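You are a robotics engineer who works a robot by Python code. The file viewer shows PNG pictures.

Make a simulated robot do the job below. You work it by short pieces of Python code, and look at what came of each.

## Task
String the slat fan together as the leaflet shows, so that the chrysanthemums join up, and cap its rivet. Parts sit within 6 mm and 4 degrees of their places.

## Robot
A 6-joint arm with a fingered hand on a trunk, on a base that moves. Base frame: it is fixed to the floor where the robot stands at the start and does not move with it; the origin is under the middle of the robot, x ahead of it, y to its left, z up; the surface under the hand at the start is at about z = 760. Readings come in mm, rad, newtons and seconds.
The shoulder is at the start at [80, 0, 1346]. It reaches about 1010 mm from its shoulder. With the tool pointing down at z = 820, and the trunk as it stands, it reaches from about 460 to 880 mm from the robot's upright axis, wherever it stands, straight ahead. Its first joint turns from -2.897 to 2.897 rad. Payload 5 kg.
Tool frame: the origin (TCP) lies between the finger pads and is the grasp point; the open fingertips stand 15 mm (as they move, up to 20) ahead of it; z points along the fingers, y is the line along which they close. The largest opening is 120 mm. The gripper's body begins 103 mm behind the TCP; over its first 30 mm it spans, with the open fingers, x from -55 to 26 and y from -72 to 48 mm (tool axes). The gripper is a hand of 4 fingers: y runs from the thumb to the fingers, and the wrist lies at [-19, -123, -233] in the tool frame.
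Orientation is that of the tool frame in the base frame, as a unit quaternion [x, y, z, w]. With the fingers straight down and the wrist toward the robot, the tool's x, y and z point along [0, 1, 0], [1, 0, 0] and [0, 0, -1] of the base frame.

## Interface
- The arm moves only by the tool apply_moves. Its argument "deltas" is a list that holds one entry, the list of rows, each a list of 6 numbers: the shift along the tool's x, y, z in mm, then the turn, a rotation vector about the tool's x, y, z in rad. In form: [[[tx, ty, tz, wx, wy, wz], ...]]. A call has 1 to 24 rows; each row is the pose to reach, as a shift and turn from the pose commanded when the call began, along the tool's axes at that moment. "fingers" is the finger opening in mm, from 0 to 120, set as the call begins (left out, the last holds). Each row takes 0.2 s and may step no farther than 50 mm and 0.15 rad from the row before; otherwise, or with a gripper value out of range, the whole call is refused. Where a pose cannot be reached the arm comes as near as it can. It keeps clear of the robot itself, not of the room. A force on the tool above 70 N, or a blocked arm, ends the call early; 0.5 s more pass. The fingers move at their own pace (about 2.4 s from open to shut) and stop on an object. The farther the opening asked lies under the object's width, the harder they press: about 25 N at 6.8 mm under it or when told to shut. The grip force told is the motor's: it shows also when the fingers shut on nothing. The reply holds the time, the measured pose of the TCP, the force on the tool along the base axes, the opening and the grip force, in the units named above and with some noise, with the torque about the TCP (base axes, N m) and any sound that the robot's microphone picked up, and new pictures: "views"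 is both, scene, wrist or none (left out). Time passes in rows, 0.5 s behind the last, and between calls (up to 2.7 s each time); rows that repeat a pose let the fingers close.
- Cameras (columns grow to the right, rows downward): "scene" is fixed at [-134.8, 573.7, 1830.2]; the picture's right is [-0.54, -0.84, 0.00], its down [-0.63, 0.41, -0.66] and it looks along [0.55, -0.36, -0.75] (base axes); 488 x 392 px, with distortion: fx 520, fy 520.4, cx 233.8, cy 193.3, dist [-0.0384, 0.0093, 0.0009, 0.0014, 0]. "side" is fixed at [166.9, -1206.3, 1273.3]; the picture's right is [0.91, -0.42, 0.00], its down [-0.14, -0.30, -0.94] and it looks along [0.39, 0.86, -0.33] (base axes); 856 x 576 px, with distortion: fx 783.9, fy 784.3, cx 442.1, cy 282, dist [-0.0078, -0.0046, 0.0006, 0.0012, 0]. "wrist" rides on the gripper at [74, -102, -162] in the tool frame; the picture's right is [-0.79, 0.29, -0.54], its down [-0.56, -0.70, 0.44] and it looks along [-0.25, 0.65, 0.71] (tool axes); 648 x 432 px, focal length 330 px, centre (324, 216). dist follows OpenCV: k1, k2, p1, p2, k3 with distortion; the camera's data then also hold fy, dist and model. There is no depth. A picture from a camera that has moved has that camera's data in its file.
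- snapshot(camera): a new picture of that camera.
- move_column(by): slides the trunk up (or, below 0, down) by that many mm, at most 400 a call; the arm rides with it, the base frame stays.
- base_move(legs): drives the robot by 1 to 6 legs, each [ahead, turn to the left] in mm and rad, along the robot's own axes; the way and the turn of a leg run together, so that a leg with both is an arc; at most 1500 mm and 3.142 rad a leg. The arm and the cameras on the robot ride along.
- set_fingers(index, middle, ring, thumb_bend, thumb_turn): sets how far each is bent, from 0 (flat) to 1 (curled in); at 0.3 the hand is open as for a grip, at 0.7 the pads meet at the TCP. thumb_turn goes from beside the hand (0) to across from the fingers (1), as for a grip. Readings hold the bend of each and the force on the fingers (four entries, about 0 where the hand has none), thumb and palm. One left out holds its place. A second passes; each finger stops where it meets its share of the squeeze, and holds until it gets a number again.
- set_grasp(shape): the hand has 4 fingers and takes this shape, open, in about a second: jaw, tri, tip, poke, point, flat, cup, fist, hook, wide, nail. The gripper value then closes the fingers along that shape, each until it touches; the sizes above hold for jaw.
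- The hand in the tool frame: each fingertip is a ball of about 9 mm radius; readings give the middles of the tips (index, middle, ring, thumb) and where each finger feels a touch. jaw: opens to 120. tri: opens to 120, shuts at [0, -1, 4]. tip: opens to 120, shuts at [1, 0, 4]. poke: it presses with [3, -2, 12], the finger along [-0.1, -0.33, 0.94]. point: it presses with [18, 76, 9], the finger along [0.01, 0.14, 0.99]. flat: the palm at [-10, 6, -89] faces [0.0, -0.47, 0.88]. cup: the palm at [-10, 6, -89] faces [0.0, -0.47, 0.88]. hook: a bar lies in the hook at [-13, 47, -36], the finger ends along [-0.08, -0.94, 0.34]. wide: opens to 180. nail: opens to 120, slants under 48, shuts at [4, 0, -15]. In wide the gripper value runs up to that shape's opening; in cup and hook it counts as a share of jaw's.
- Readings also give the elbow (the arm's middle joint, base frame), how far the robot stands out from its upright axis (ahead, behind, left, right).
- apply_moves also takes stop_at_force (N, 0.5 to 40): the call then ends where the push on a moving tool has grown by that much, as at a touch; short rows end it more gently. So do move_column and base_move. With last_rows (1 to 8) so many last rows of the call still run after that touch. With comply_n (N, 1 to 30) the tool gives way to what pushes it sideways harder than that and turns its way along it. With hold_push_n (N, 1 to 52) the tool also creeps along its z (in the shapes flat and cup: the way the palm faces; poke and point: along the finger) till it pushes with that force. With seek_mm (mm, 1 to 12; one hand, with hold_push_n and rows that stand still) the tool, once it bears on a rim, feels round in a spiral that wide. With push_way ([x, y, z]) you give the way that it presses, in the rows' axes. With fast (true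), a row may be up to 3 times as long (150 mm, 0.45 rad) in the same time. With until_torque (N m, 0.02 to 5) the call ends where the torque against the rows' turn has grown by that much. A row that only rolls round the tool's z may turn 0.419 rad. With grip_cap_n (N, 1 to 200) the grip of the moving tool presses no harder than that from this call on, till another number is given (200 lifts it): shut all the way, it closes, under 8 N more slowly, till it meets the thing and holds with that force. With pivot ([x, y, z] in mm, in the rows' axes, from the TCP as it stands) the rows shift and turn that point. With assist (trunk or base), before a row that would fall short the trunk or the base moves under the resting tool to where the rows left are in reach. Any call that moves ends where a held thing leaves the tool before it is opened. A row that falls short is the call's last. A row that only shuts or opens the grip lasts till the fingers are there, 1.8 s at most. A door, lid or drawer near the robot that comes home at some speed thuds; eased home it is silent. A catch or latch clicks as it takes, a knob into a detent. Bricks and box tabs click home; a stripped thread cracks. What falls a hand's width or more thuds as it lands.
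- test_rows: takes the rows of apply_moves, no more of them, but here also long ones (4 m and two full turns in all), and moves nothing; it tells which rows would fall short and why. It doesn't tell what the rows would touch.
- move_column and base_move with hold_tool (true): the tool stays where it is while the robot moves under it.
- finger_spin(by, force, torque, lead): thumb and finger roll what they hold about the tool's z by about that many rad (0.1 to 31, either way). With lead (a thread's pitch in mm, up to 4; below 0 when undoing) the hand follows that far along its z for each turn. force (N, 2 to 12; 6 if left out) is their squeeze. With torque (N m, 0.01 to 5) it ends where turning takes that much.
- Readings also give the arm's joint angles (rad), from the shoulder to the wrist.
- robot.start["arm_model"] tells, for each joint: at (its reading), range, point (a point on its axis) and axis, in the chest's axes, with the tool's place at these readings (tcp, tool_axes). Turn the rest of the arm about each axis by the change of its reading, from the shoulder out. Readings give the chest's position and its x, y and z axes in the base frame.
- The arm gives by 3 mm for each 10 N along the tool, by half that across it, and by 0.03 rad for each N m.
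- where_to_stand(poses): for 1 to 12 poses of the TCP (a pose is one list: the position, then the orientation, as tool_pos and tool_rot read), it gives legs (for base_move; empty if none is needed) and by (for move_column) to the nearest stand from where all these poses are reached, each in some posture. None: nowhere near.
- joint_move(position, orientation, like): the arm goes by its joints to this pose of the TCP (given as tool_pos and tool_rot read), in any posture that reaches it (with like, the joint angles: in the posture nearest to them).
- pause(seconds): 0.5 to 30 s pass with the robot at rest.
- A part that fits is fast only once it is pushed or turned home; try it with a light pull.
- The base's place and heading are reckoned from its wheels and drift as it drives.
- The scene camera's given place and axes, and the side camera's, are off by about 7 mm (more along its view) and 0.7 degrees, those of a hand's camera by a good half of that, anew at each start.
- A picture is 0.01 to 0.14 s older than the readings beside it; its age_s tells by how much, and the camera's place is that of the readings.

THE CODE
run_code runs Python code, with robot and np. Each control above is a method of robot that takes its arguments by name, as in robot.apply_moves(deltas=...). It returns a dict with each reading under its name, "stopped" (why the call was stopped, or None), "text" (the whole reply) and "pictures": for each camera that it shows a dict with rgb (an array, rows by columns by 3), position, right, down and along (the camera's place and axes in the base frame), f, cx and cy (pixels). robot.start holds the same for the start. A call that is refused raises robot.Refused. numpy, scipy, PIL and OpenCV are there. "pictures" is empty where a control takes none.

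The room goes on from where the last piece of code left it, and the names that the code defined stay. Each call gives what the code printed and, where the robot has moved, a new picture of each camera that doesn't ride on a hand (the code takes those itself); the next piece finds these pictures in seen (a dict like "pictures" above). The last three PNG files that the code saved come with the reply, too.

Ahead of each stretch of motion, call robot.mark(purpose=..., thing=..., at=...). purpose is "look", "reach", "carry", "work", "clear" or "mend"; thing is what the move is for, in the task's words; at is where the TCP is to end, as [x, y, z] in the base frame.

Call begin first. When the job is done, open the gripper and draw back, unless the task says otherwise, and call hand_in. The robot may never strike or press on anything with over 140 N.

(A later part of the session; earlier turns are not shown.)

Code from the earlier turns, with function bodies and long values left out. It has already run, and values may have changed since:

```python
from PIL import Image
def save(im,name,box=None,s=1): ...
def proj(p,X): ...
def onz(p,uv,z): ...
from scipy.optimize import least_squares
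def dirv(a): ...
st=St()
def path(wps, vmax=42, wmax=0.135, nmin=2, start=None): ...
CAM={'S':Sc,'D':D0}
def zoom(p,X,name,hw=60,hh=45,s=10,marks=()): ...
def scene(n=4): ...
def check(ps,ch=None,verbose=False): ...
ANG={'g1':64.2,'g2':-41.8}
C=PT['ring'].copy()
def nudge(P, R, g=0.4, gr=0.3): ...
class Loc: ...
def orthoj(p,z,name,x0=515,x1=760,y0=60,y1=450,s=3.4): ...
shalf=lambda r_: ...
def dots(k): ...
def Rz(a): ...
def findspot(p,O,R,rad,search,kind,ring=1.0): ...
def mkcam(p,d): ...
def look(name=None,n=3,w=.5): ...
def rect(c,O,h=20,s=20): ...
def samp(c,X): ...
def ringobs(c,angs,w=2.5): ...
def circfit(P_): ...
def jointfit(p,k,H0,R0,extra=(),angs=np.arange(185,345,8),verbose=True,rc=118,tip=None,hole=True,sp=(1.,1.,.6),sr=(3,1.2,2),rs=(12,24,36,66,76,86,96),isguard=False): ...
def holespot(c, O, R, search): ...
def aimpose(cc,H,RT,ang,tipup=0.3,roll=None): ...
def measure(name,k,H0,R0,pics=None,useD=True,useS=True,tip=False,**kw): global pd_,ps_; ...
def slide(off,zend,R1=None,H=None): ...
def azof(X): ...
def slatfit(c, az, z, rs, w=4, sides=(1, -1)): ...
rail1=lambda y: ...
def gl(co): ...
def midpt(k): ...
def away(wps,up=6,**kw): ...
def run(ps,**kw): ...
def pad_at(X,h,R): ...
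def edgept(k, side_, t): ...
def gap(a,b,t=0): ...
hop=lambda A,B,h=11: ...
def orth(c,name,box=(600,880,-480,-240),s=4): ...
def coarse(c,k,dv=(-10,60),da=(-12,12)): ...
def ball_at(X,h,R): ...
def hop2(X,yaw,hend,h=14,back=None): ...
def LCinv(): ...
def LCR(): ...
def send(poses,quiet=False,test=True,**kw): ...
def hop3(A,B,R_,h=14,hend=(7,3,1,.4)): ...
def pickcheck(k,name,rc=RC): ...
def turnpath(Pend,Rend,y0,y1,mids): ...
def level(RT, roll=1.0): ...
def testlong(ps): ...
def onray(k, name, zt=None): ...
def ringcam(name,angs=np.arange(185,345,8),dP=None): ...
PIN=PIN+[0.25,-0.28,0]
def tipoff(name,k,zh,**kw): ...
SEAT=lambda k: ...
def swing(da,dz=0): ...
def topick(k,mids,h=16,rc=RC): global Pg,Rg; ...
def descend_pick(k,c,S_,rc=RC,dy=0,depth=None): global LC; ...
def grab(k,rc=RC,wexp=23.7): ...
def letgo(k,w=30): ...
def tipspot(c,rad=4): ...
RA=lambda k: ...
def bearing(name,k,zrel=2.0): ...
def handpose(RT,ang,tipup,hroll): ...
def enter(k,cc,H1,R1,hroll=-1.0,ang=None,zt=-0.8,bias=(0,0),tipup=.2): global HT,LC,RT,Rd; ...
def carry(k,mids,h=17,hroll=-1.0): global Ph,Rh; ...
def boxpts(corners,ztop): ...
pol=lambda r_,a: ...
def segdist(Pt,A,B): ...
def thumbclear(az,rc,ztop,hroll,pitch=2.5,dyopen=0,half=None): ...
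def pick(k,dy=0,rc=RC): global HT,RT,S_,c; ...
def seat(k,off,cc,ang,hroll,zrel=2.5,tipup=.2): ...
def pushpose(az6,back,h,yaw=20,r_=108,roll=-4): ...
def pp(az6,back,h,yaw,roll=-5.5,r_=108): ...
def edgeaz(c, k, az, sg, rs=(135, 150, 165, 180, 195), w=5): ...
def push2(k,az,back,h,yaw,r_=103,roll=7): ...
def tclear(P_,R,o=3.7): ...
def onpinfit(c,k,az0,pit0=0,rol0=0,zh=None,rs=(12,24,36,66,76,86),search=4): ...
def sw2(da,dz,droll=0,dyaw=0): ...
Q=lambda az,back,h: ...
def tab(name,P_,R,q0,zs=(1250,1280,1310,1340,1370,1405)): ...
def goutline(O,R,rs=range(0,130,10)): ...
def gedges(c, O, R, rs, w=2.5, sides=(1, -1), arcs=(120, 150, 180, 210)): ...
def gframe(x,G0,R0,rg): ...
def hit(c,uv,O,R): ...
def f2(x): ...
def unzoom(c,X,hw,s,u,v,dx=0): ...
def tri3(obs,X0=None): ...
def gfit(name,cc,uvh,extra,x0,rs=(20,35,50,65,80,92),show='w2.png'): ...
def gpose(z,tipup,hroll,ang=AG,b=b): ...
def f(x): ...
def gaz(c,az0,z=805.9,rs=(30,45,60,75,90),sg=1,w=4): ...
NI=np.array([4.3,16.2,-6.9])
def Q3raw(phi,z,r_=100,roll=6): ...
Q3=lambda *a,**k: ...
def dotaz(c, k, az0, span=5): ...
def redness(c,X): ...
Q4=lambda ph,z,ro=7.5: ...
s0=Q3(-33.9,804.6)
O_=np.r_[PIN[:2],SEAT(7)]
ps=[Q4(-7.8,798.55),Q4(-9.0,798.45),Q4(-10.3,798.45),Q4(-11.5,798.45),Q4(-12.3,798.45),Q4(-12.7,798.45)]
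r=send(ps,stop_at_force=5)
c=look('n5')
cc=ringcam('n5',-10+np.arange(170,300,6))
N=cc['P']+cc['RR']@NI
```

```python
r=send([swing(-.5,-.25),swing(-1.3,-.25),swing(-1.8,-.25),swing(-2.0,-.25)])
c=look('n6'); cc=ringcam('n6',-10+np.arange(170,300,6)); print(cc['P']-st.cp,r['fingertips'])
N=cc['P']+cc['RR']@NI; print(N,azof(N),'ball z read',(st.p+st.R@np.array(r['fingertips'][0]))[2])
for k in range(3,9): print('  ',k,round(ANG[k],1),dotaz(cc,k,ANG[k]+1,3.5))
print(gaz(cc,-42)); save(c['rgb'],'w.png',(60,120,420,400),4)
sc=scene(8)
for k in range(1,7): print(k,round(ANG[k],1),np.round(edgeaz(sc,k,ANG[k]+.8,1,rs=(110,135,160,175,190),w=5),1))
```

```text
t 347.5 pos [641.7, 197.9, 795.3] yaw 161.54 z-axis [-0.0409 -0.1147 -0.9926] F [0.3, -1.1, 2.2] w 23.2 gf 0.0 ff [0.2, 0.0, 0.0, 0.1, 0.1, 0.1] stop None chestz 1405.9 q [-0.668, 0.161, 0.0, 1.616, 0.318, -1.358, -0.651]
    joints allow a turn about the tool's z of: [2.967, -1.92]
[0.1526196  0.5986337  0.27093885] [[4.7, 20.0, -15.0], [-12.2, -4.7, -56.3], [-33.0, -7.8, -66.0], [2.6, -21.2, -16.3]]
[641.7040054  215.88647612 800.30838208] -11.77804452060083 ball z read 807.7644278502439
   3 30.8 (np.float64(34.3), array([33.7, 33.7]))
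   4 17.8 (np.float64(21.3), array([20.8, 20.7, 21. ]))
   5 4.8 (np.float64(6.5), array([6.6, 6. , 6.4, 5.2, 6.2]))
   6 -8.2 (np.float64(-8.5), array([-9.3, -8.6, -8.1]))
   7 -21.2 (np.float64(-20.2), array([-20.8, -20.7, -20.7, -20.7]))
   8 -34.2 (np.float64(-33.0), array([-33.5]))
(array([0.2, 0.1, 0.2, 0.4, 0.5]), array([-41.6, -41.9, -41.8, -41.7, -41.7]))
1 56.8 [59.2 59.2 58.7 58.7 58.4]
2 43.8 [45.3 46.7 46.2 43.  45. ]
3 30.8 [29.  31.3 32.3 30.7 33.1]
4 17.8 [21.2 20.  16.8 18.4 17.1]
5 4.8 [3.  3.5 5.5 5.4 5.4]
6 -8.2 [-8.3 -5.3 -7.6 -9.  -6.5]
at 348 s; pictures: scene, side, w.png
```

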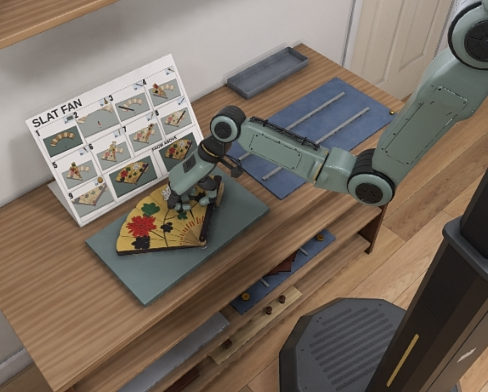

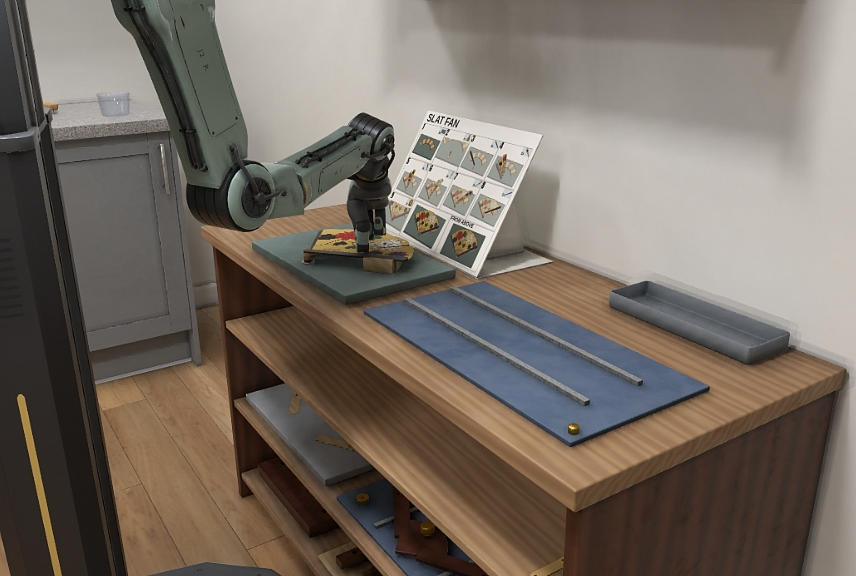

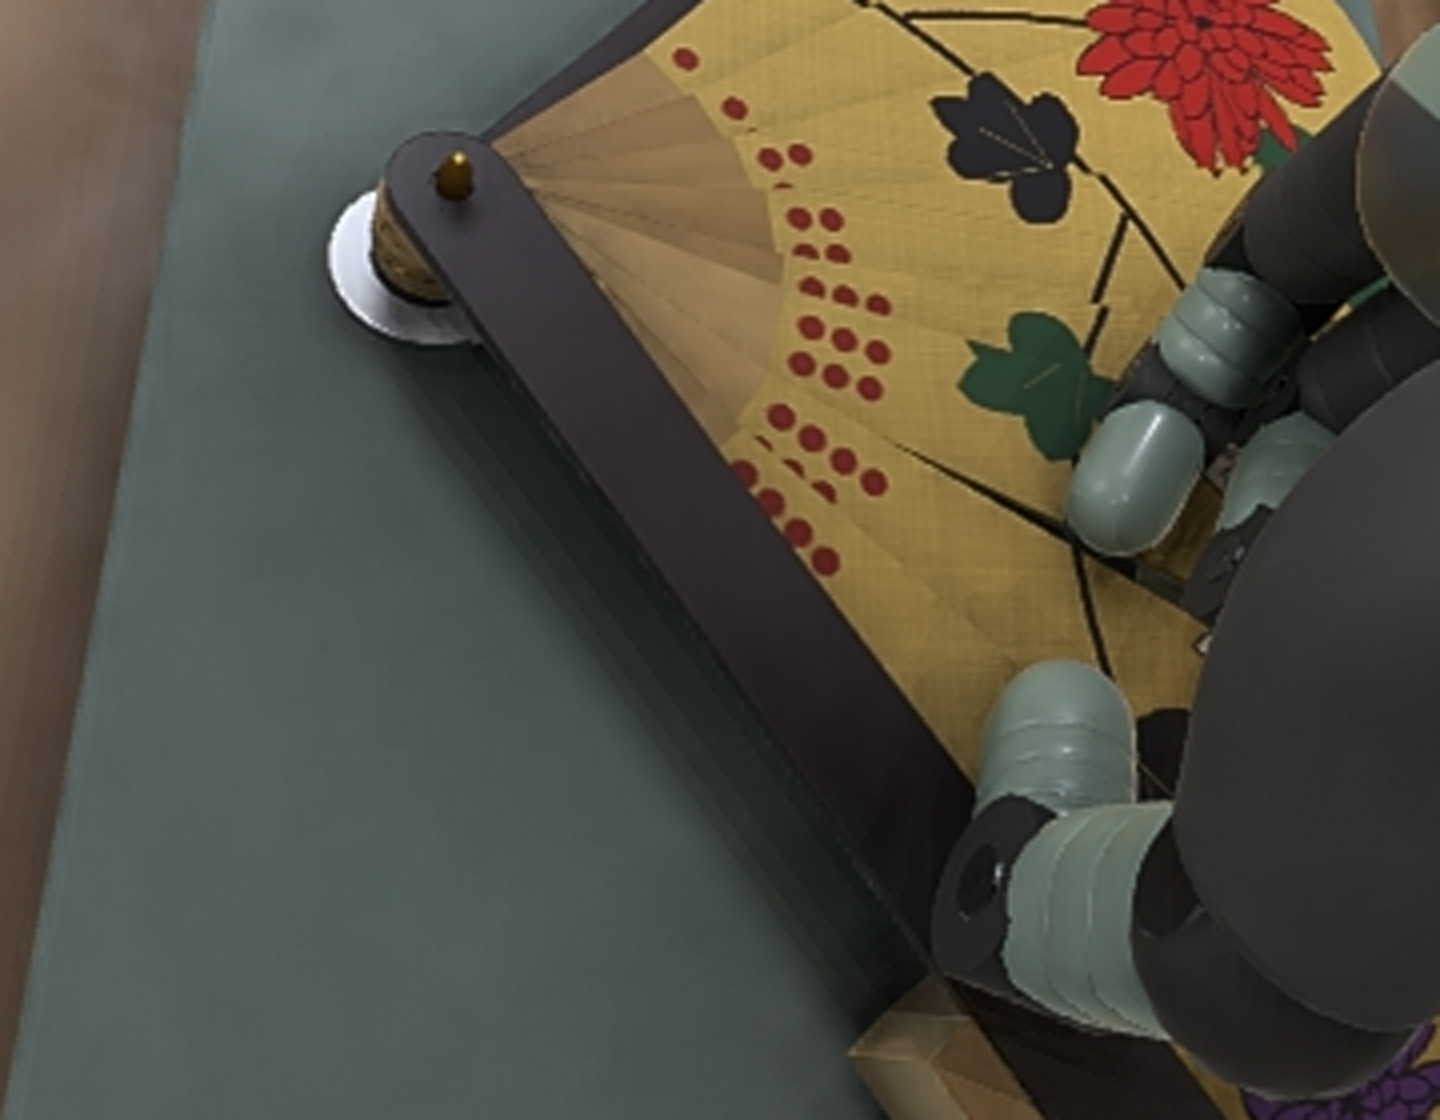

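```python
r=send([swing(.15,2.0),swing(.5,6),swing(1.0,11)])
c=look('n7'); cc=ringcam('n7',-10+np.arange(170,300,6)); print(cc['P']-st.cp,r['fingertips'])
for k in range(1,9): print('  ',k,round(ANG[k],1),dotaz(cc,k,ANG[k]+(1 if k!=6 else 6),3.5))
print(gaz(cc,-42)); save(c['rgb'],'w.png',(60,60,480,400),4); orthoj(cc,SEAT(5),'o.png')
zoom(scene(8),C+100*dirv(10),'z.png',70,55,9);
```

```text
t 349.2 pos [639.9, 199.0, 805.9] yaw 162.46 z-axis [-0.0431 -0.1226 -0.9915] F [-0.1, -0.1, -0.2] w 23.1 gf 0.0 ff [0.1, 0.0, 0.0, 0.0, 0.1, 0.1] stop None chestz 1405.9 q [-0.672, 0.171, 0.0, 1.634, 0.318, -1.398, -0.653]
    joints allow a turn about the tool's z of: [2.443, -1.92]
[-1.22526931 -0.00903258 -0.56407344] [[4.7, 20.0, -15.0], [-11.8, -3.6, -55.5], [-33.0, -7.8, -66.0], [2.6, -21.2, -16.3]]
   1 56.8 (np.float64(58.3), array([], dtype=float64))
   2 43.8 (np.float64(45.3), array([45.7]))
   3 30.8 (np.float64(34.3), array([33.8, 33.7]))
   4 17.8 (np.float64(21.0), array([20.8, 20.8, 21. ]))
   5 4.8 (np.float64(6.5), array([6.5, 5.7]))
   6 -8.2 (np.float64(-1.2), array([-1.6, -1.6, -1.6, -1.6, -1.6, -1.6]))
   7 -21.2 (np.float64(-20.2), array([-20.9, -20.9, -20.8, -20.8]))
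   8 -34.2 (np.float64(-33.2), array([-33.1, -33.3]))
(array([0.3, 0.3, 0.3, 0.6, 0.8]), array([-41.4, -41.6, -41.7, -41.5, -41.5]))
z.png box (107, 165) s 9
at 349 s; pictures: scene, side, w.png, o.png, z.png
```

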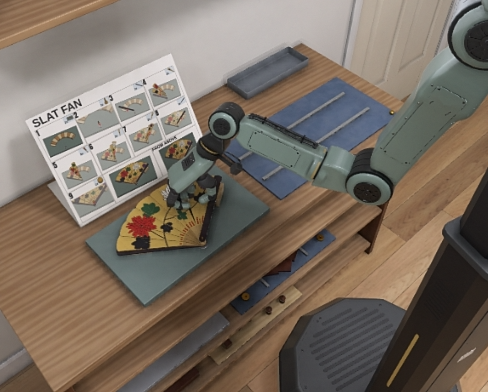

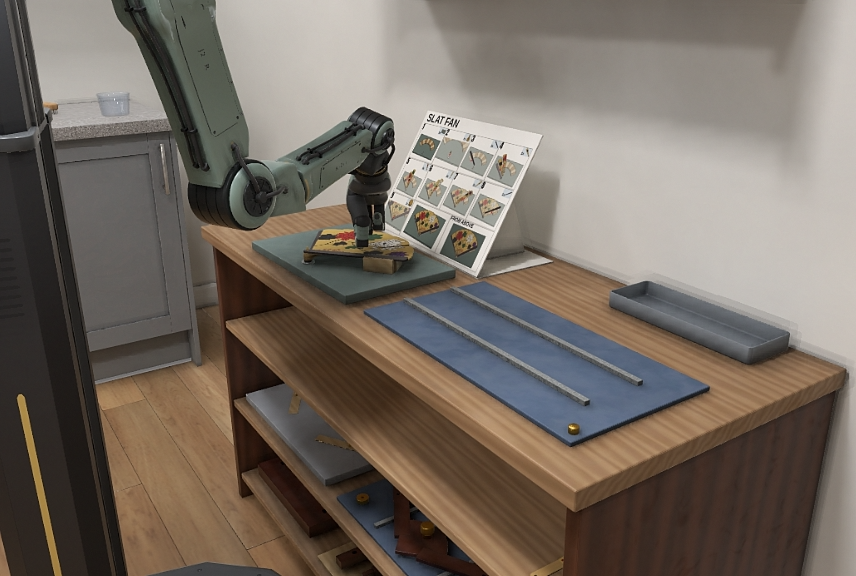

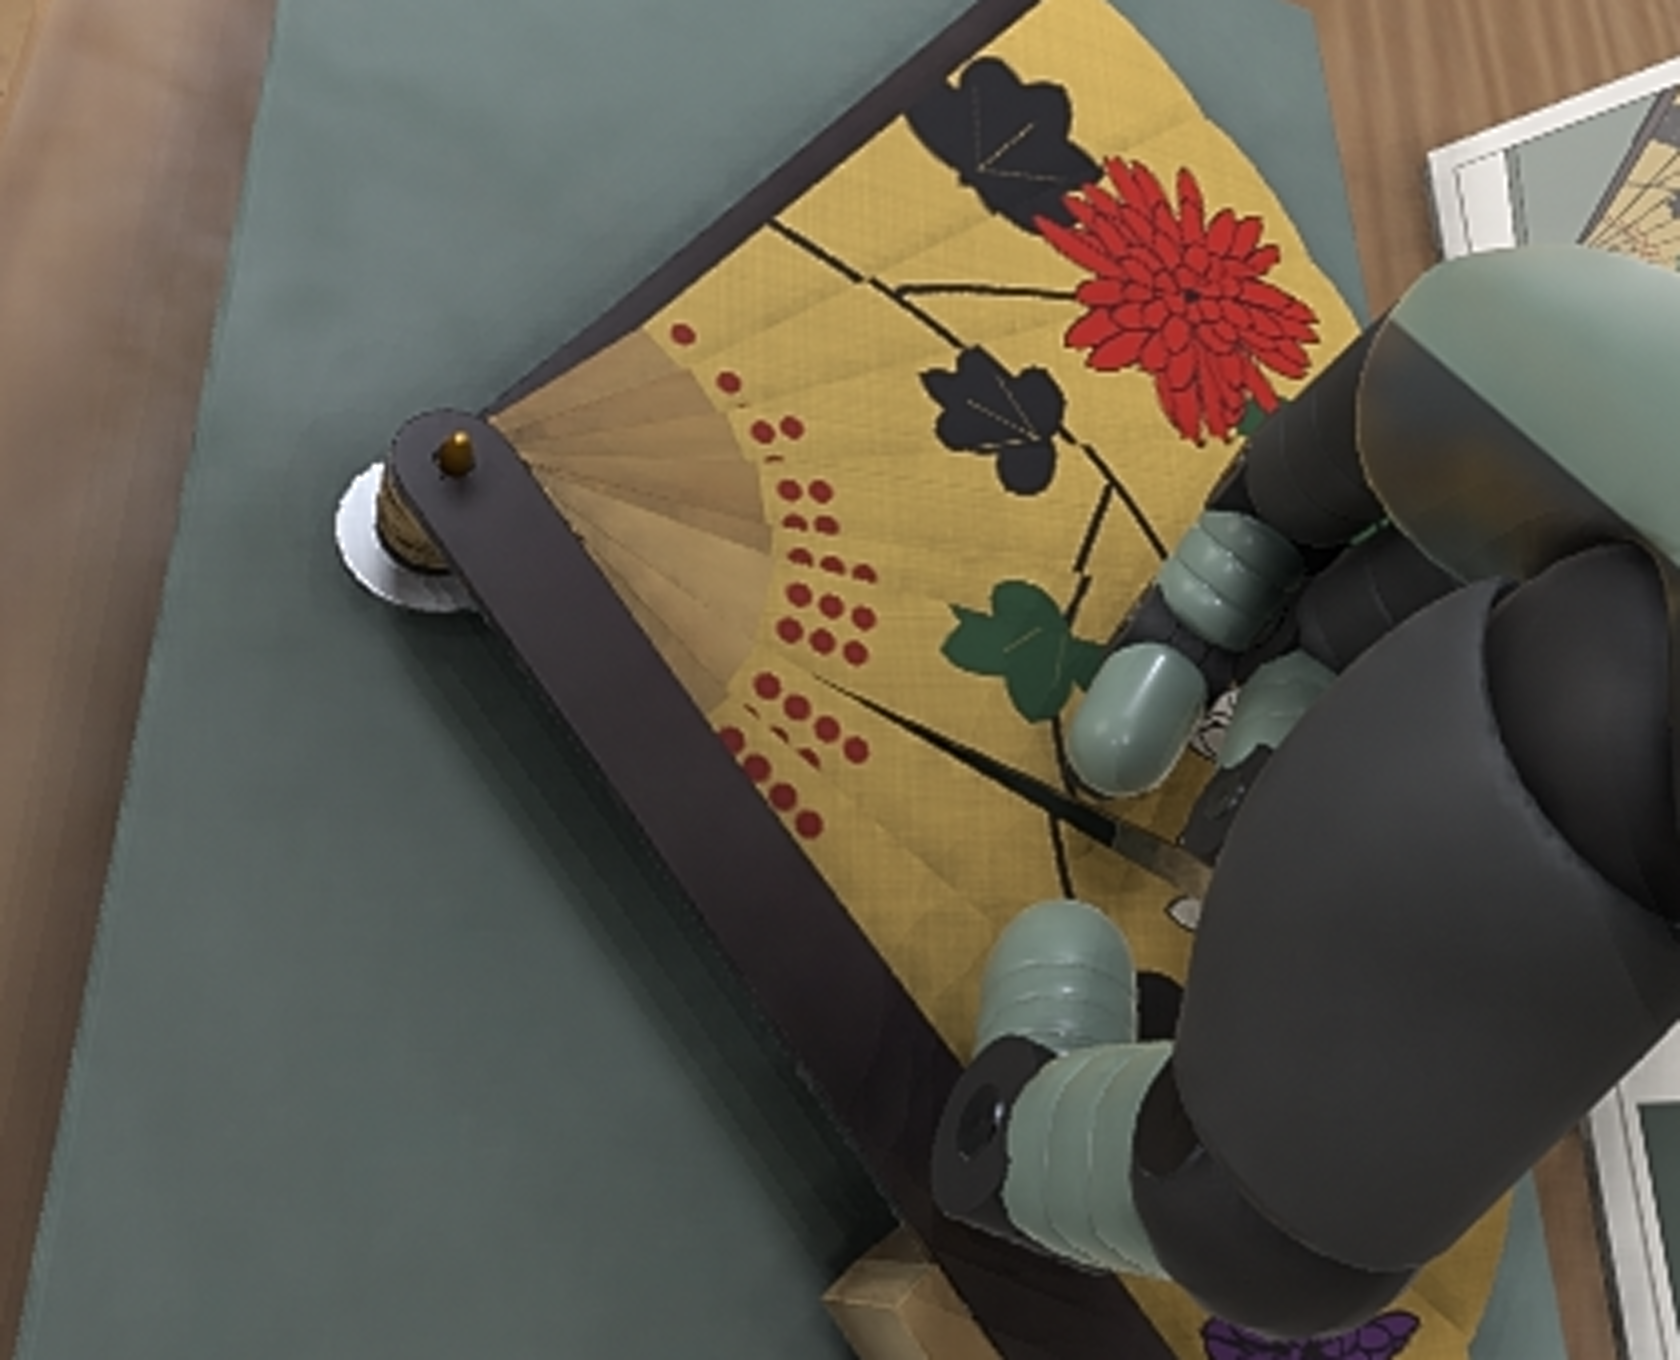

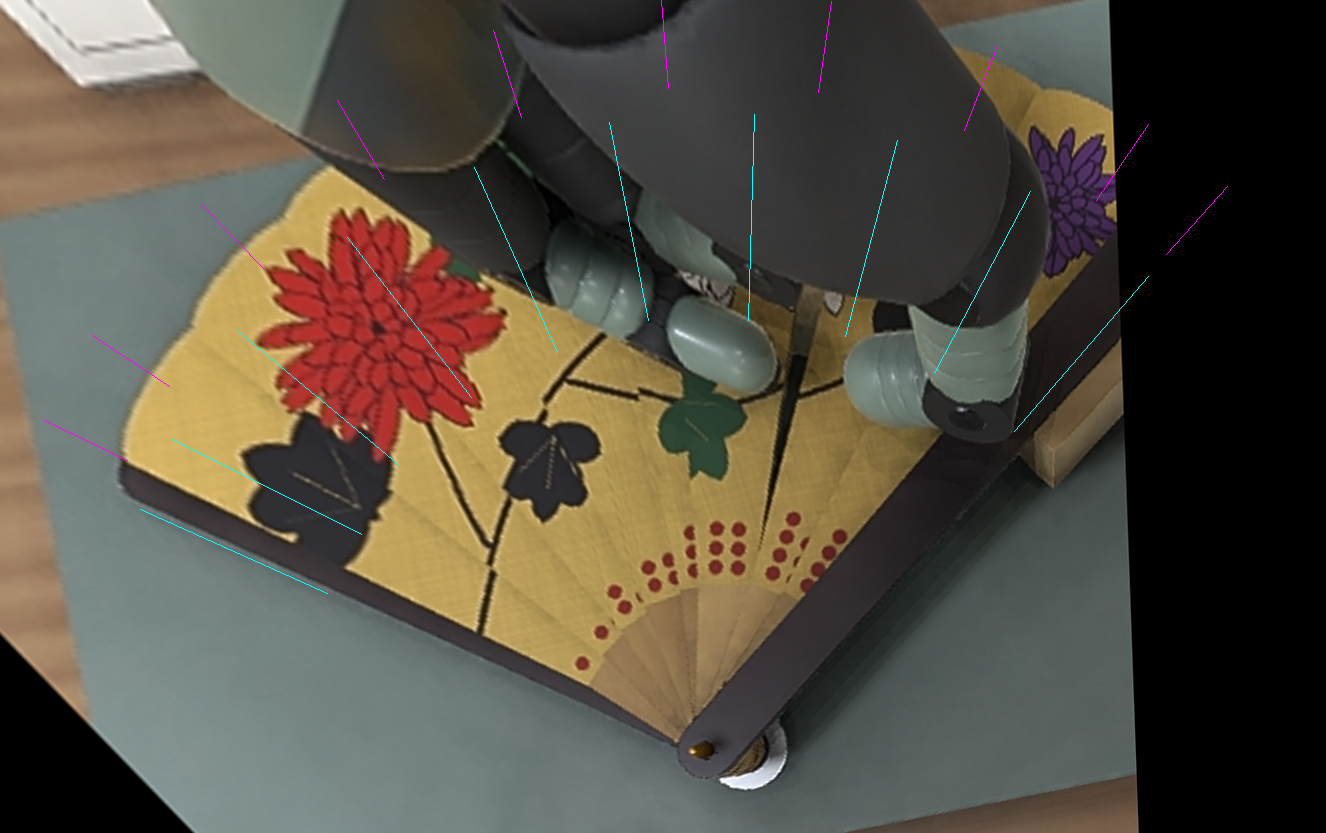

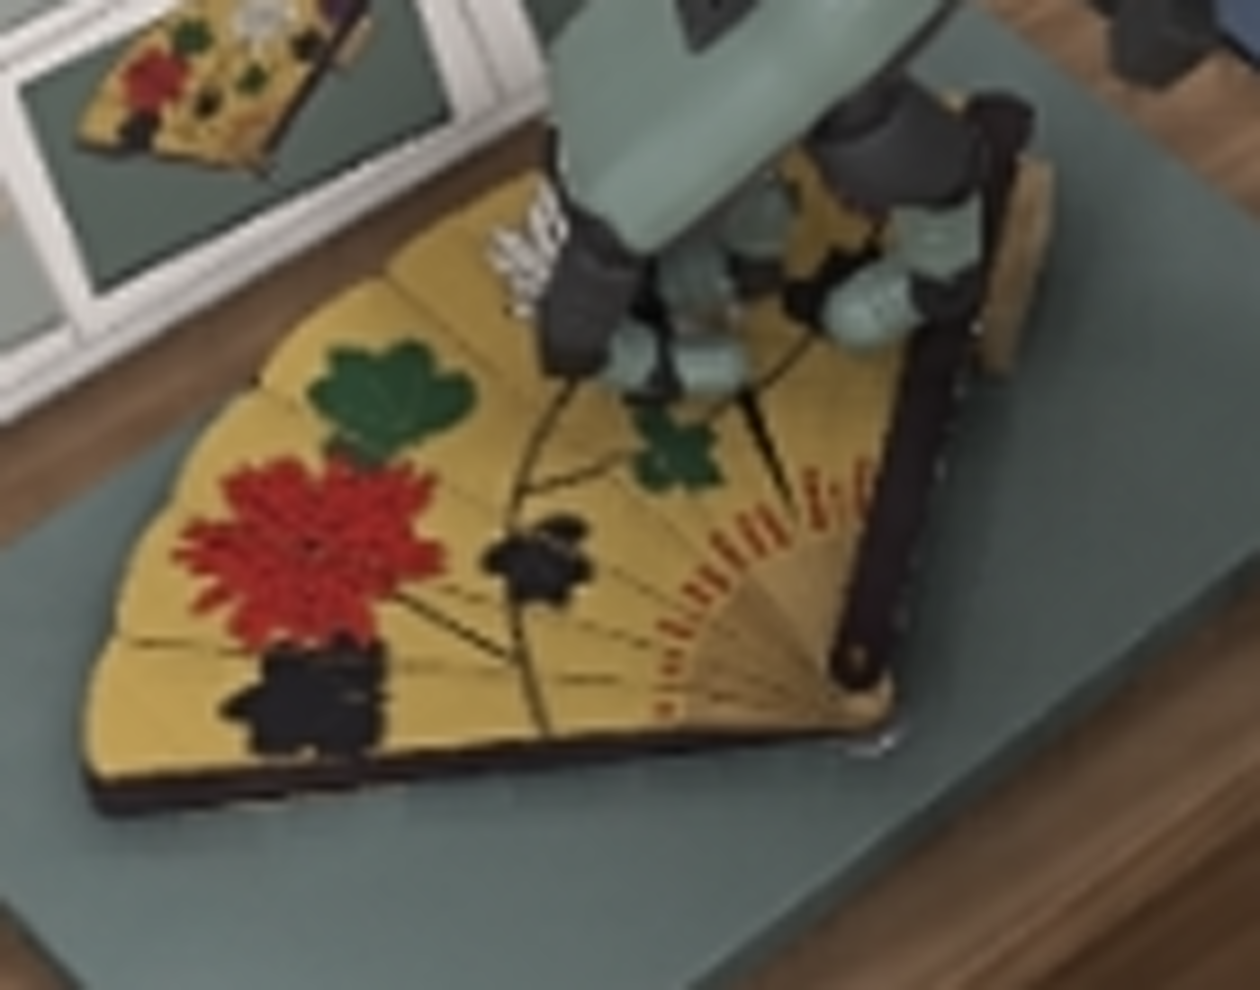

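```python
for nm,a0,ks in (('s3k',31,range(1,4)),('s5k',5,range(1,6)),('s7k',-20,range(1,7)),('m9',-10,range(1,6)),('m11',-15,range(1,8)),('s8k',-33,range(1,9)),('n1',-10,range(1,6)),('n4',-10,range(1,8)),('n7',-10,range(1,6))):
    c_=ringcam(nm,a0+np.arange(170,300,6)); print(nm,[ (k,round(float(np.mean(v)),1)) if len(v:=dotaz(c_,k,ANG[k]+1,3.5)[1]) else (k,None) for k in ks])
```

```text
s3k [(1, None), (2, None), (3, 32.1)]
s5k [(1, None), (2, None), (3, 32.4), (4, 19.1), (5, 5.8)]
s7k [(1, None), (2, 45.3), (3, 32.3), (4, 19.0), (5, 4.7), (6, -7.3)]
m9 [(1, None), (2, None), (3, 32.6), (4, 19.6), (5, 5.0)]
m11 [(1, None), (2, 45.1), (3, 32.5), (4, 19.0), (5, 4.7), (6, -8.2), (7, -20.7)]
s8k [(1, 57.7), (2, 45.0), (3, 32.5), (4, 19.3), (5, 4.8), (6, -7.8), (7, -20.6), (8, -33.5)]
n1 [(1, 57.7), (2, 45.0), (3, 32.5), (4, 19.1), (5, 4.7)]
n4 [(1, None), (2, 45.4), (3, 33.0), (4, 20.0), (5, 5.3), (6, -7.2), (7, -17.2)]
n7 [(1, None), (2, 45.7), (3, 33.8), (4, 20.9), (5, 6.1)]
at 349 s; pictures: none, as the robot has not moved
```

```python
LC=Loc(cc['P'],cc['RR']); nudge(cc['P'],cc['RR'],.3,.3); LC=Loc(st.cp,st.cR)
Q5=lambda ph,z: Q3(ph,z,r_=150,roll=6.5)
robot.mark(purpose='mend',thing='slat 3',at=Q5(39.3,791)[0].tolist())
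ps=path([Q3(8,812,r_=125,roll=7),Q5(36,805),Q5(42.3,SEAT(2)+8)],vmax=30,wmax=.13); print(len(ps)); check(ps)
print([round(float((q[0]+q[1]@[2.6,-21.2,-16.3])[2]-9),1) for q in ps],[round(azof(q[0]+q[1]@[2.6,-21.2,-16.3])) for q in ps])
r=send(ps)
c=look('n8'); save(c['rgb'],'w.png',None,2)
cc=ringcam('n8',40+np.arange(150,300,6)); print(cc['P']-st.cp,st.p-st.cp,r['fingertips'])
N=cc['P']+cc['RR']@NI; print(N,azof(N),'ball z read',(st.p+st.R@np.array(r['fingertips'][0]))[2])
for k in range(1,9): print('  ',k,round(ANG[k],1),dotaz(cc,k,ANG[k]+(1 if k!=6 else 6),3.5))
orthoj(cc,SEAT(3),'o.png')
```

```text
9
max err 0.0 qmin [-0.78  0.2   0.72  0.34 -1.47 -1.59] qmax [-0.66  0.71  1.6   0.54 -1.4  -0.72]
[816.2, 816.7, 816.9, 816.7, 815.7, 813.6, 810.7, 806.7, 803.2] [-27, -20, -12, -5, 4, 12, 20, 25, 28]
t 351.4 pos [664.5, 324.8, 792.4] yaw -143.00 z-axis [ 0.0658 -0.0959 -0.9932] F [-0.1, 0.6, 0.0] w 23.1 gf 0.2 ff [0.0, 0.0, 0.1, 0.0, 0.0, 0.0] stop None chestz 1404.9 q [-0.784, 0.71, 0.0, 0.726, 0.534, -1.424, -1.58]
    joints allow a turn about the tool's z of: [2.967, -0.175]
[-0.34367969 -0.7482045  -1.00349339] [-0.16515822 -2.16290686 -1.17824626] [[4.7, 20.0, -15.0], [-11.8, -3.6, -55.5], [-33.0, -7.8, -66.0], [2.6, -21.2, -16.3]]
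[650.72626916 337.11346888 797.56746461] 42.03768739255149 ball z read 805.0001758786437
   1 56.8 (np.float64(58.3), array([57.8]))
   2 43.8 (np.float64(45.8), array([44.9]))
   3 30.8 (np.float64(33.6), array([32.6, 32.6]))
   4 17.8 (np.float64(19.3), array([19.3, 19.3, 19.3]))
   5 4.8 (np.float64(4.8), array([4.6, 4.6, 4.6]))
   6 -8.2 (np.float64(-3.0), array([-3.6, -3.7, -3.5, -3.6, -3.4, -3.5]))
   7 -21.2 (np.float64(-22.2), array([-23.1, -22.9, -22.8, -22.7]))
   8 -34.2 (np.float64(-35.0), array([-35.4, -35.3, -35.1]))
at 351 s; pictures: scene, side, w.png, o.png
```

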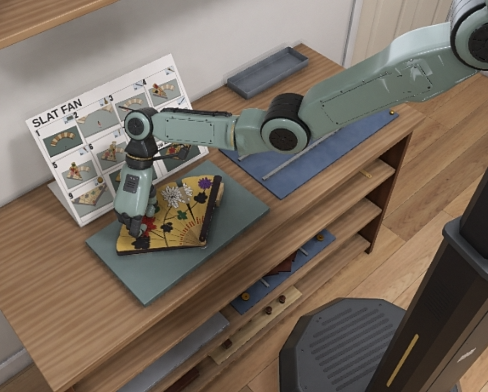

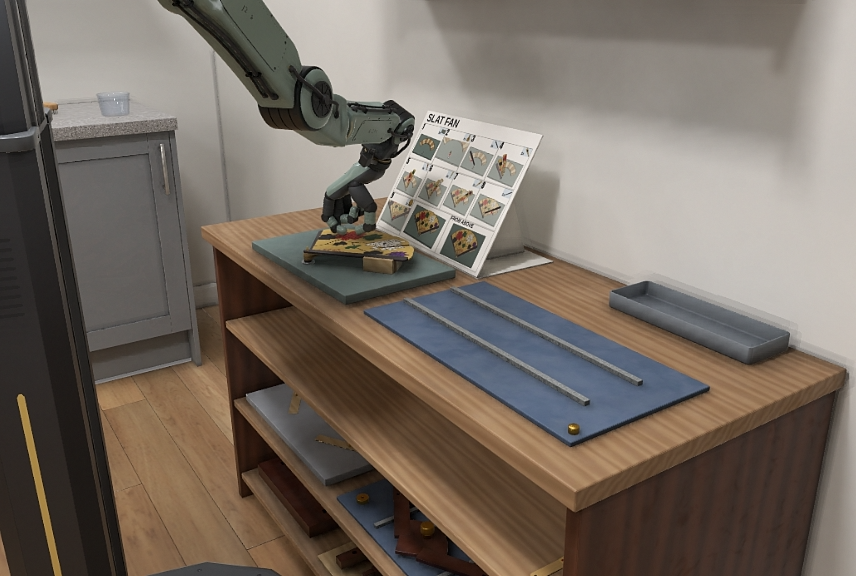

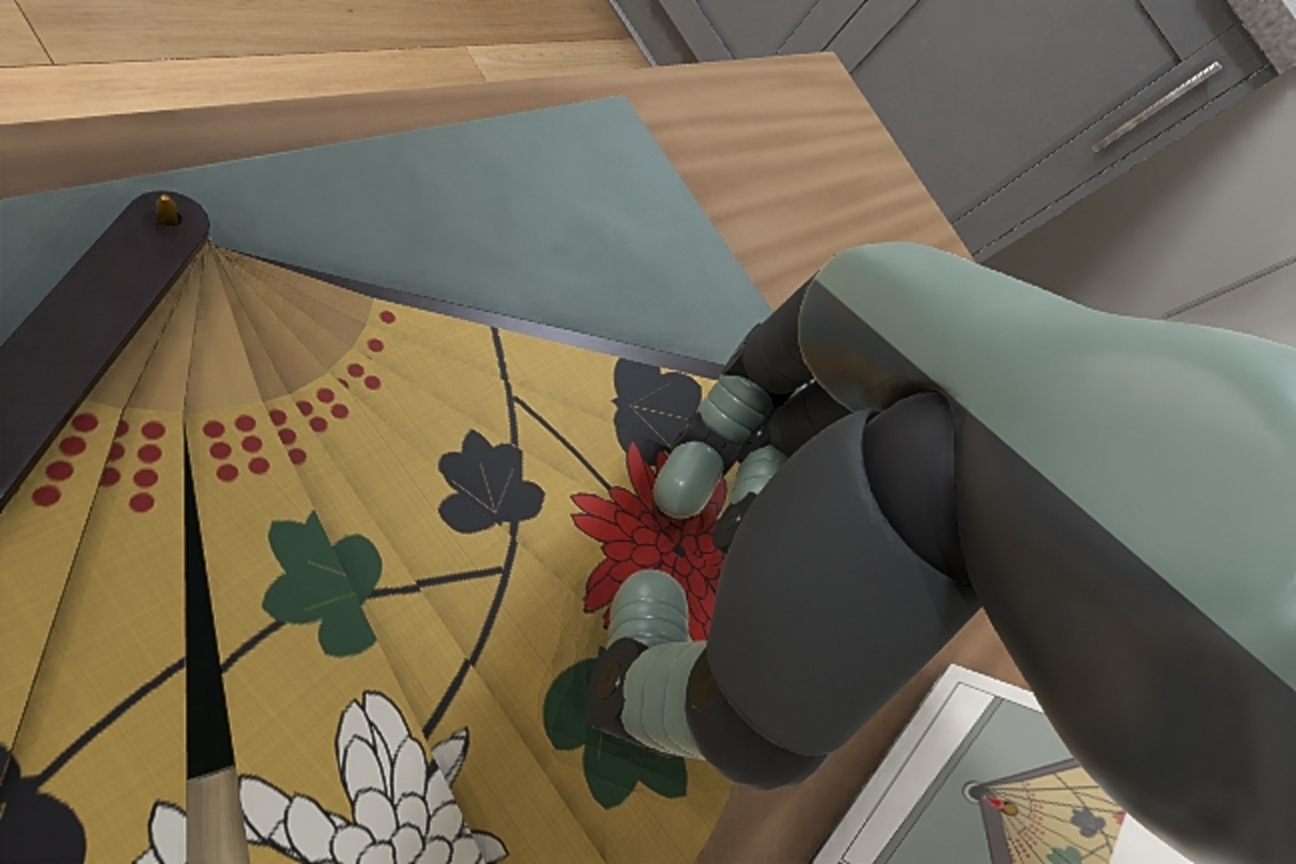

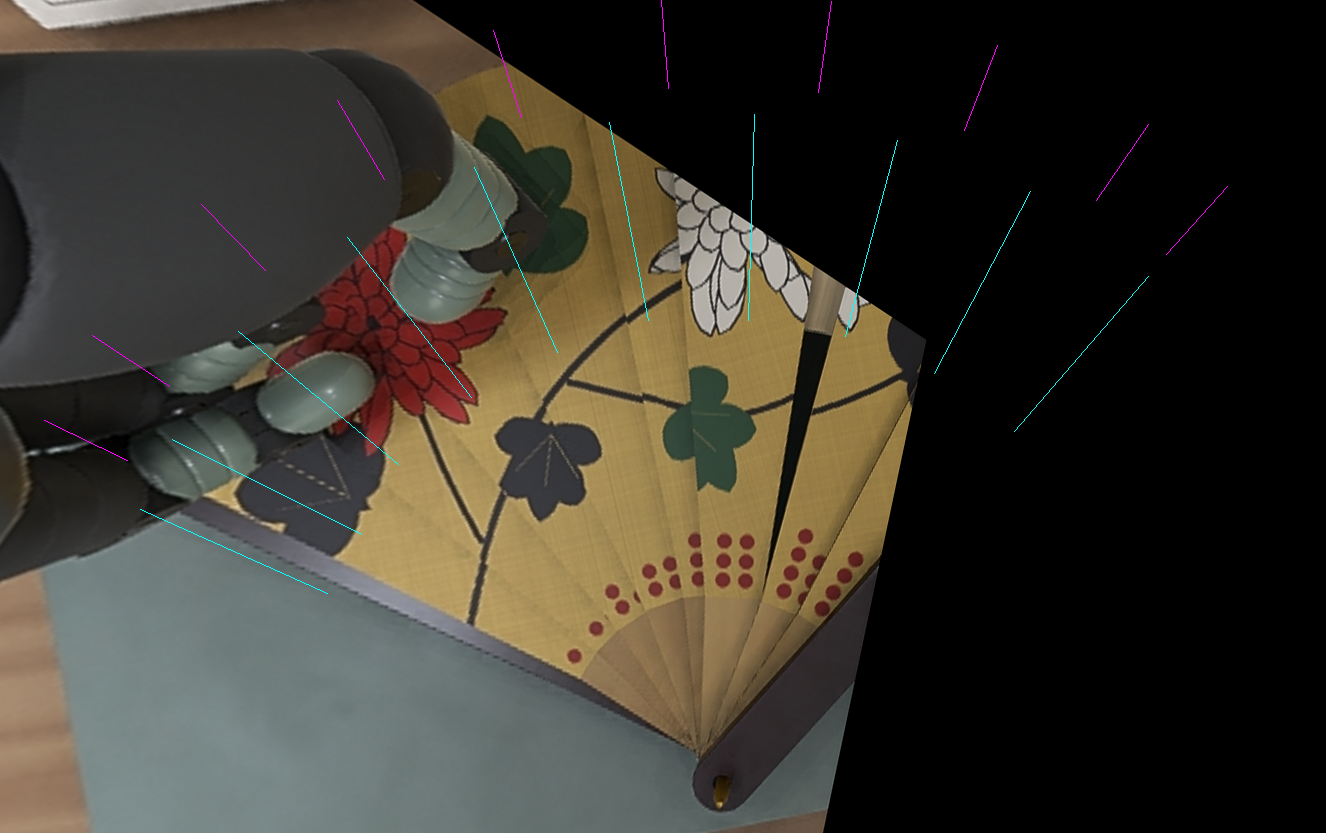

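```python
def dotobs(c,azs):
    out=[]
    for k,a0 in azs.items():
        best=max((sum(redness(c,np.r_[PIN[:2],SEAT(k)]+Rz(a)@d) for d in dots(k) if d[1]>=-.1)-.01*abs(a-a0),a) for a in np.arange(a0-3,a0+3,.25))[1]
        O=np.r_[PIN[:2],SEAT(k)]; R=Rz(best)
        for d in dots(k):
            f=findspot(c,O+R@d,R,2.0,1.5,'red',1.0)
            if f and f[1]>.93: out.append((k,d,f[0]))
    return out
def bundle(names,azs,rings={},tips={},fix={},verbose=True):
    ks=sorted(azs); OB={}; RO={}
    for n in names:
        c=ringcam(n,rings[n]) if n in rings else mkcam(CAM[n],np.zeros(6)); OB[n]=dotobs(c,azs); RO[n]=ringobs(c,rings[n],1.5) if n in rings else []
    nk=len(ks)
    def f(x):
        az=dict(zip(ks,x[:nk])); off=dict(zip(ks,x[nk:3*nk].reshape(-1,2))); dz=x[3*nk]; res=[x[nk:3*nk]/.35,[dz/.7],[(az[k]-azs[k])/5 for k in ks],[(az[k]-v)/.2 for k,v in fix.items()]]
        for i,n in enumerate(names):
            d6=x[3*nk+1+6*i:3*nk+7+6*i]; c=mkcam(CAM[n],d6); res+=[d6[:3]/1.0,d6[3:]/3]
            for k,d,uv in OB[n]: res.append((proj(c,np.r_[PIN[:2]+off[k],SEAT(k)+dz]+Rz(az[k])@d)-uv)/.25)
            for uv in RO[n]: res.append([(np.linalg.norm(onz(c,uv,C[2])-C)-13.15)/.25])
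            if n in tips: res.append((proj(c,PIN)-tips[n])/.5)
        return np.concatenate(res)
    s=least_squares(f,np.r_[[azs[k] for k in ks],np.zeros(2*nk+1+6*len(names))],loss='soft_l1',f_scale=2); x=s.x; sd_=np.sqrt(np.diag(np.linalg.inv(s.jac.T@s.jac)))
    az=dict(zip(ks,x[:nk])); off=dict(zip(ks,x[nk:3*nk].reshape(-1,2)))
    if verbose:
        print('cost %.1f dz %.2f'%(s.cost,x[3*nk]),{n:len(OB[n]) for n in names})
        print('az (to r=150)',{k:round(float(azof(np.r_[PIN[:2]+off[k],0]+150*dirv(az[k])+np.r_[C[:2]-PIN[:2],0])),1) for k in ks},'sd',sd_[:nk].round(2))
        for i,n in enumerate(names): print('  ',n,x[3*nk+1+6*i:3*nk+7+6*i].round(2))
    return az,off,x[3*nk],{n:mkcam(CAM[n],x[3*nk+1+6*i:3*nk+7+6*i]) for i,n in enumerate(names)}
AZS={1:57.6,2:45.3,3:33.2,4:20,5:5.5,6:-2.3,7:-21.5,8:-34}
for n in ('n7','n8'):
    c=mkcam(CAM[n],np.zeros(6)); print(n,proj(c,PIN).round(1),tipspot(c))
az,off,dz,cs=bundle(['n7','n8'],AZS,rings={'n7':-10+np.arange(170,300,6)})
c=cs['n8']; N=c['P']+c['RR']@NI; print(N.round(1),azof(N),c['P']-st.cp, proj(c,PIN))
O3=np.r_[PIN[:2]+off[3],SEAT(3)+dz]; O4=np.r_[PIN[:2]+off[4],SEAT(4)+dz]
a=zoom(c,N-35*dirv(35),None,100,80,7,marks=[N,N-[0,0,7]]+[O3+Rz(az[3])@[r_,shalf(r_),0] for r_ in (70,90,110,130,150)]+[O4+Rz(az[4])@[r_,shalf(r_),0] for r_ in (70,90,110,130,150)])
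Image.fromarray(np.clip((a.astype(float)-20)*1.5,0,255).astype(np.uint8)).save('w.png'); zoom(c,PIN,'z.png',24,24,16,marks=[PIN]);
```

```text
n7 [174.3 168.5] [174.23134328 169.        ]
no tip 137.0
n8 [85.6 99.5] None
cost 16.7 dz 0.77 {'n7': 18, 'n8': 21}
az (to r=150) {1: 57.7, 2: 45.2, 3: 33.2, 4: 20.2, 5: 5.6, 6: -2.2, 7: -21.4, 8: -33.9} sd [0.54 0.46 0.43 0.39 0.38 0.3  0.29 0.34]
   n7 [-0.75  0.21 -0.52  0.65  0.41 -2.98]
   n8 [ 0.1   1.45 -0.14  0.01  0.57  1.51]
[650.8 338.5 797.4] 42.42176360880096 [-0.24625782  0.70488001 -1.1421759 ] [82.12271678 99.06178917]
z.png box (58, 75) s 16
at 351 s; pictures: w.png, z.png
```

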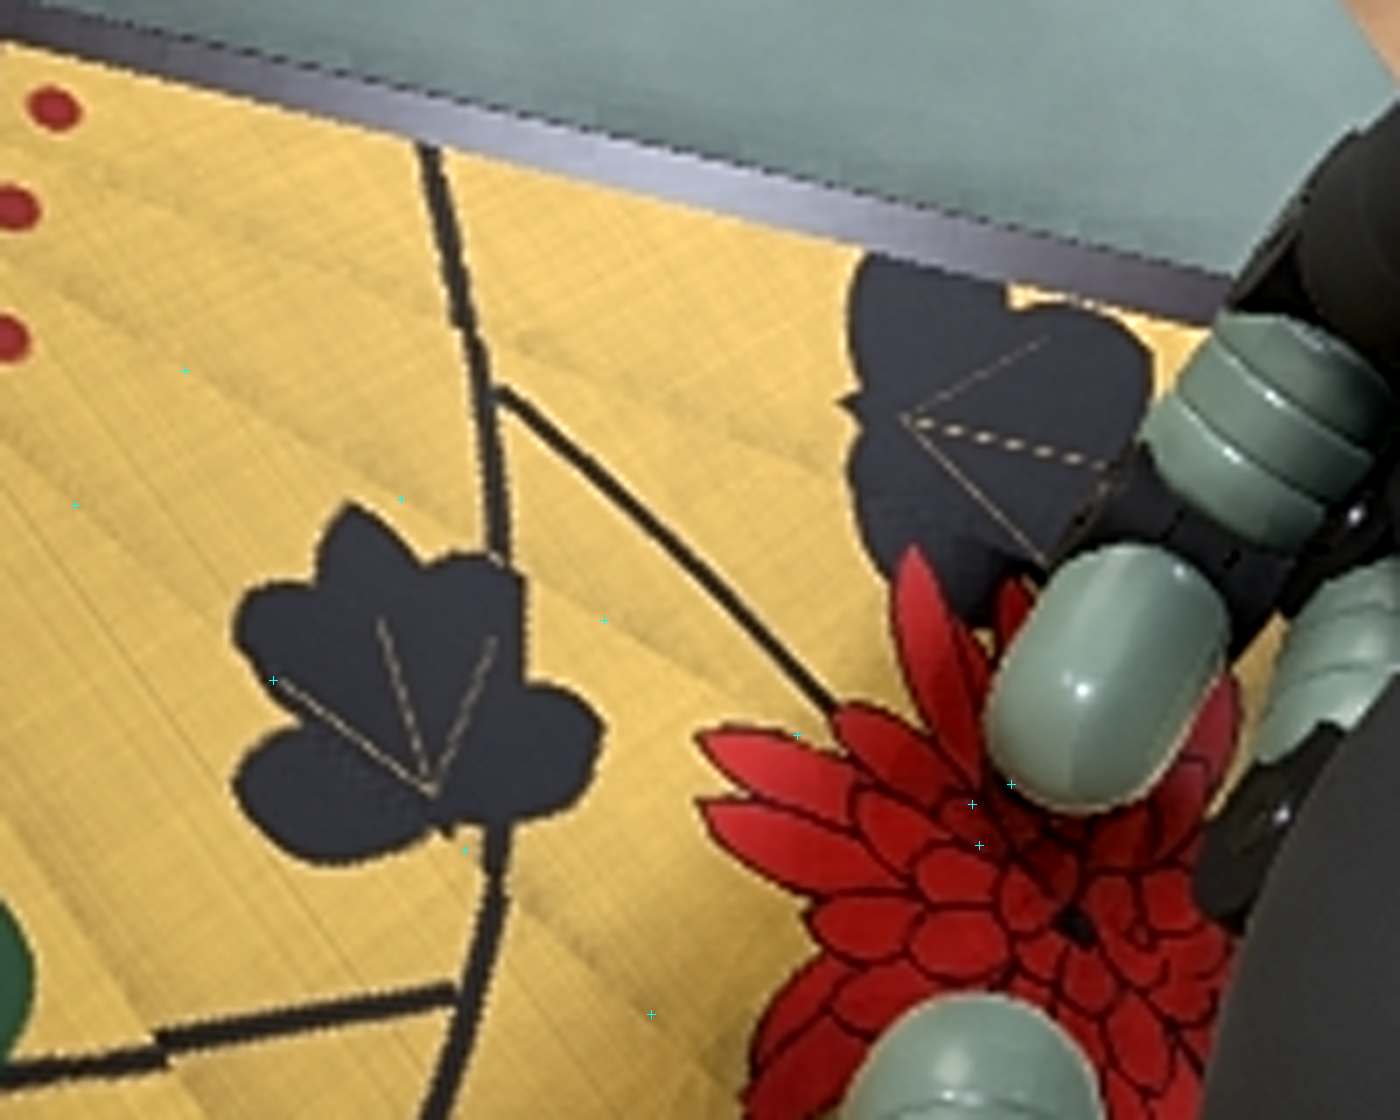

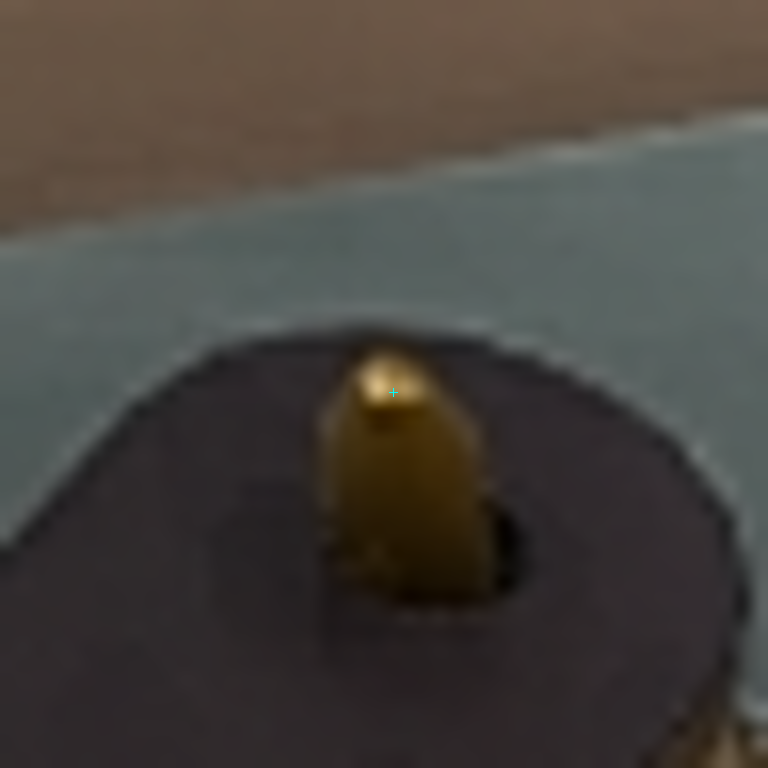

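```python
B0=(st.cp.copy(),st.cR.copy()); PH0=42.42
def S(ph,dz):
    Qz=Rz(ph-PH0); return (np.r_[PIN[:2],0]+Qz@(B0[0]-np.r_[PIN[:2],0])+[0,0,dz],Qz@B0[1])
Z2=-6.1
r=send([S(42.42,-2.4),S(42.42,-4.9),S(42.1,Z2),S(41.2,Z2),S(40.2,Z2),S(39.55,Z2),S(39.3,Z2)])
print('ball z read - under',(st.p+st.R@np.array(r['fingertips'][0]))[2]-SEAT(2))
robot.mark(purpose='mend',thing='slat 4',at=S(26.3,Z2+2)[0].tolist())
r=send([S(39.45,Z2+3),S(38.3,Z2+6.5),S(34,Z2+8),S(30.6,Z2+7.6),S(29.7,Z2+6.5)])
c=look('n9'); AZS.update({3:31.5,4:19.5})
az,off,dz,cs=bundle(['n9'],AZS,fix={7:-21.4,8:-33.9,6:-2.2}); c=cs['n9']; N=c['P']+c['RR']@NI; print(N.round(1),azof(N),c['P']-st.cp)
save(c['rgb'],'w.png',(0,60,420,432),3)
```

```text
t 352.9 pos [670.2, 319.6, 788.1] yaw -145.89 z-axis [ 0.0597 -0.0924 -0.9939] F [-1.4, -0.3, 3.2] w 22.7 gf 0.1 ff [3.0, 0.1, 0.0, 0.0, 0.0, 0.1] stop None chestz 1405.0 q [-0.768, 0.696, 0.0, 0.735, 0.541, -1.401, -1.555]
    touch: [[7.5, 24.5, -5.9], -, -, -]
    joints allow a turn about the tool's z of: [2.967, -0.175]
ball z read - under 10.221966054822246
t 354.2 pos [682.3, 295.9, 792.8] yaw -155.98 z-axis [ 0.04   -0.1017 -0.994 ] F [0.6, 1.0, -0.1] w 21.8 gf 0.0 ff [0.0, 0.1, 0.0, 0.0, 0.0, 0.0] stop None chestz 1404.9 q [-0.723, 0.599, 0.0, 0.93, 0.529, -1.421, -1.391]
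    joints allow a turn about the tool's z of: [2.793, -0.349]
cost 14.1 dz 0.22 {'n9': 22}
az (to r=150) {1: 57.4, 2: 44.6, 3: 30.8, 4: 20.0, 5: 4.7, 6: -2.3, 7: -21.5, 8: -34.0} sd [0.59 0.54 0.47 0.42 0.46 0.17 0.17 0.18]
   n9 [-0.45  0.6  -0.46 -0.83 -0.59  0.63]
[671.6 310.9 798.2] 29.256627972673254 [ 0.93807373 -0.0156541  -0.84914672]
at 354 s; pictures: scene, side, w.png
```

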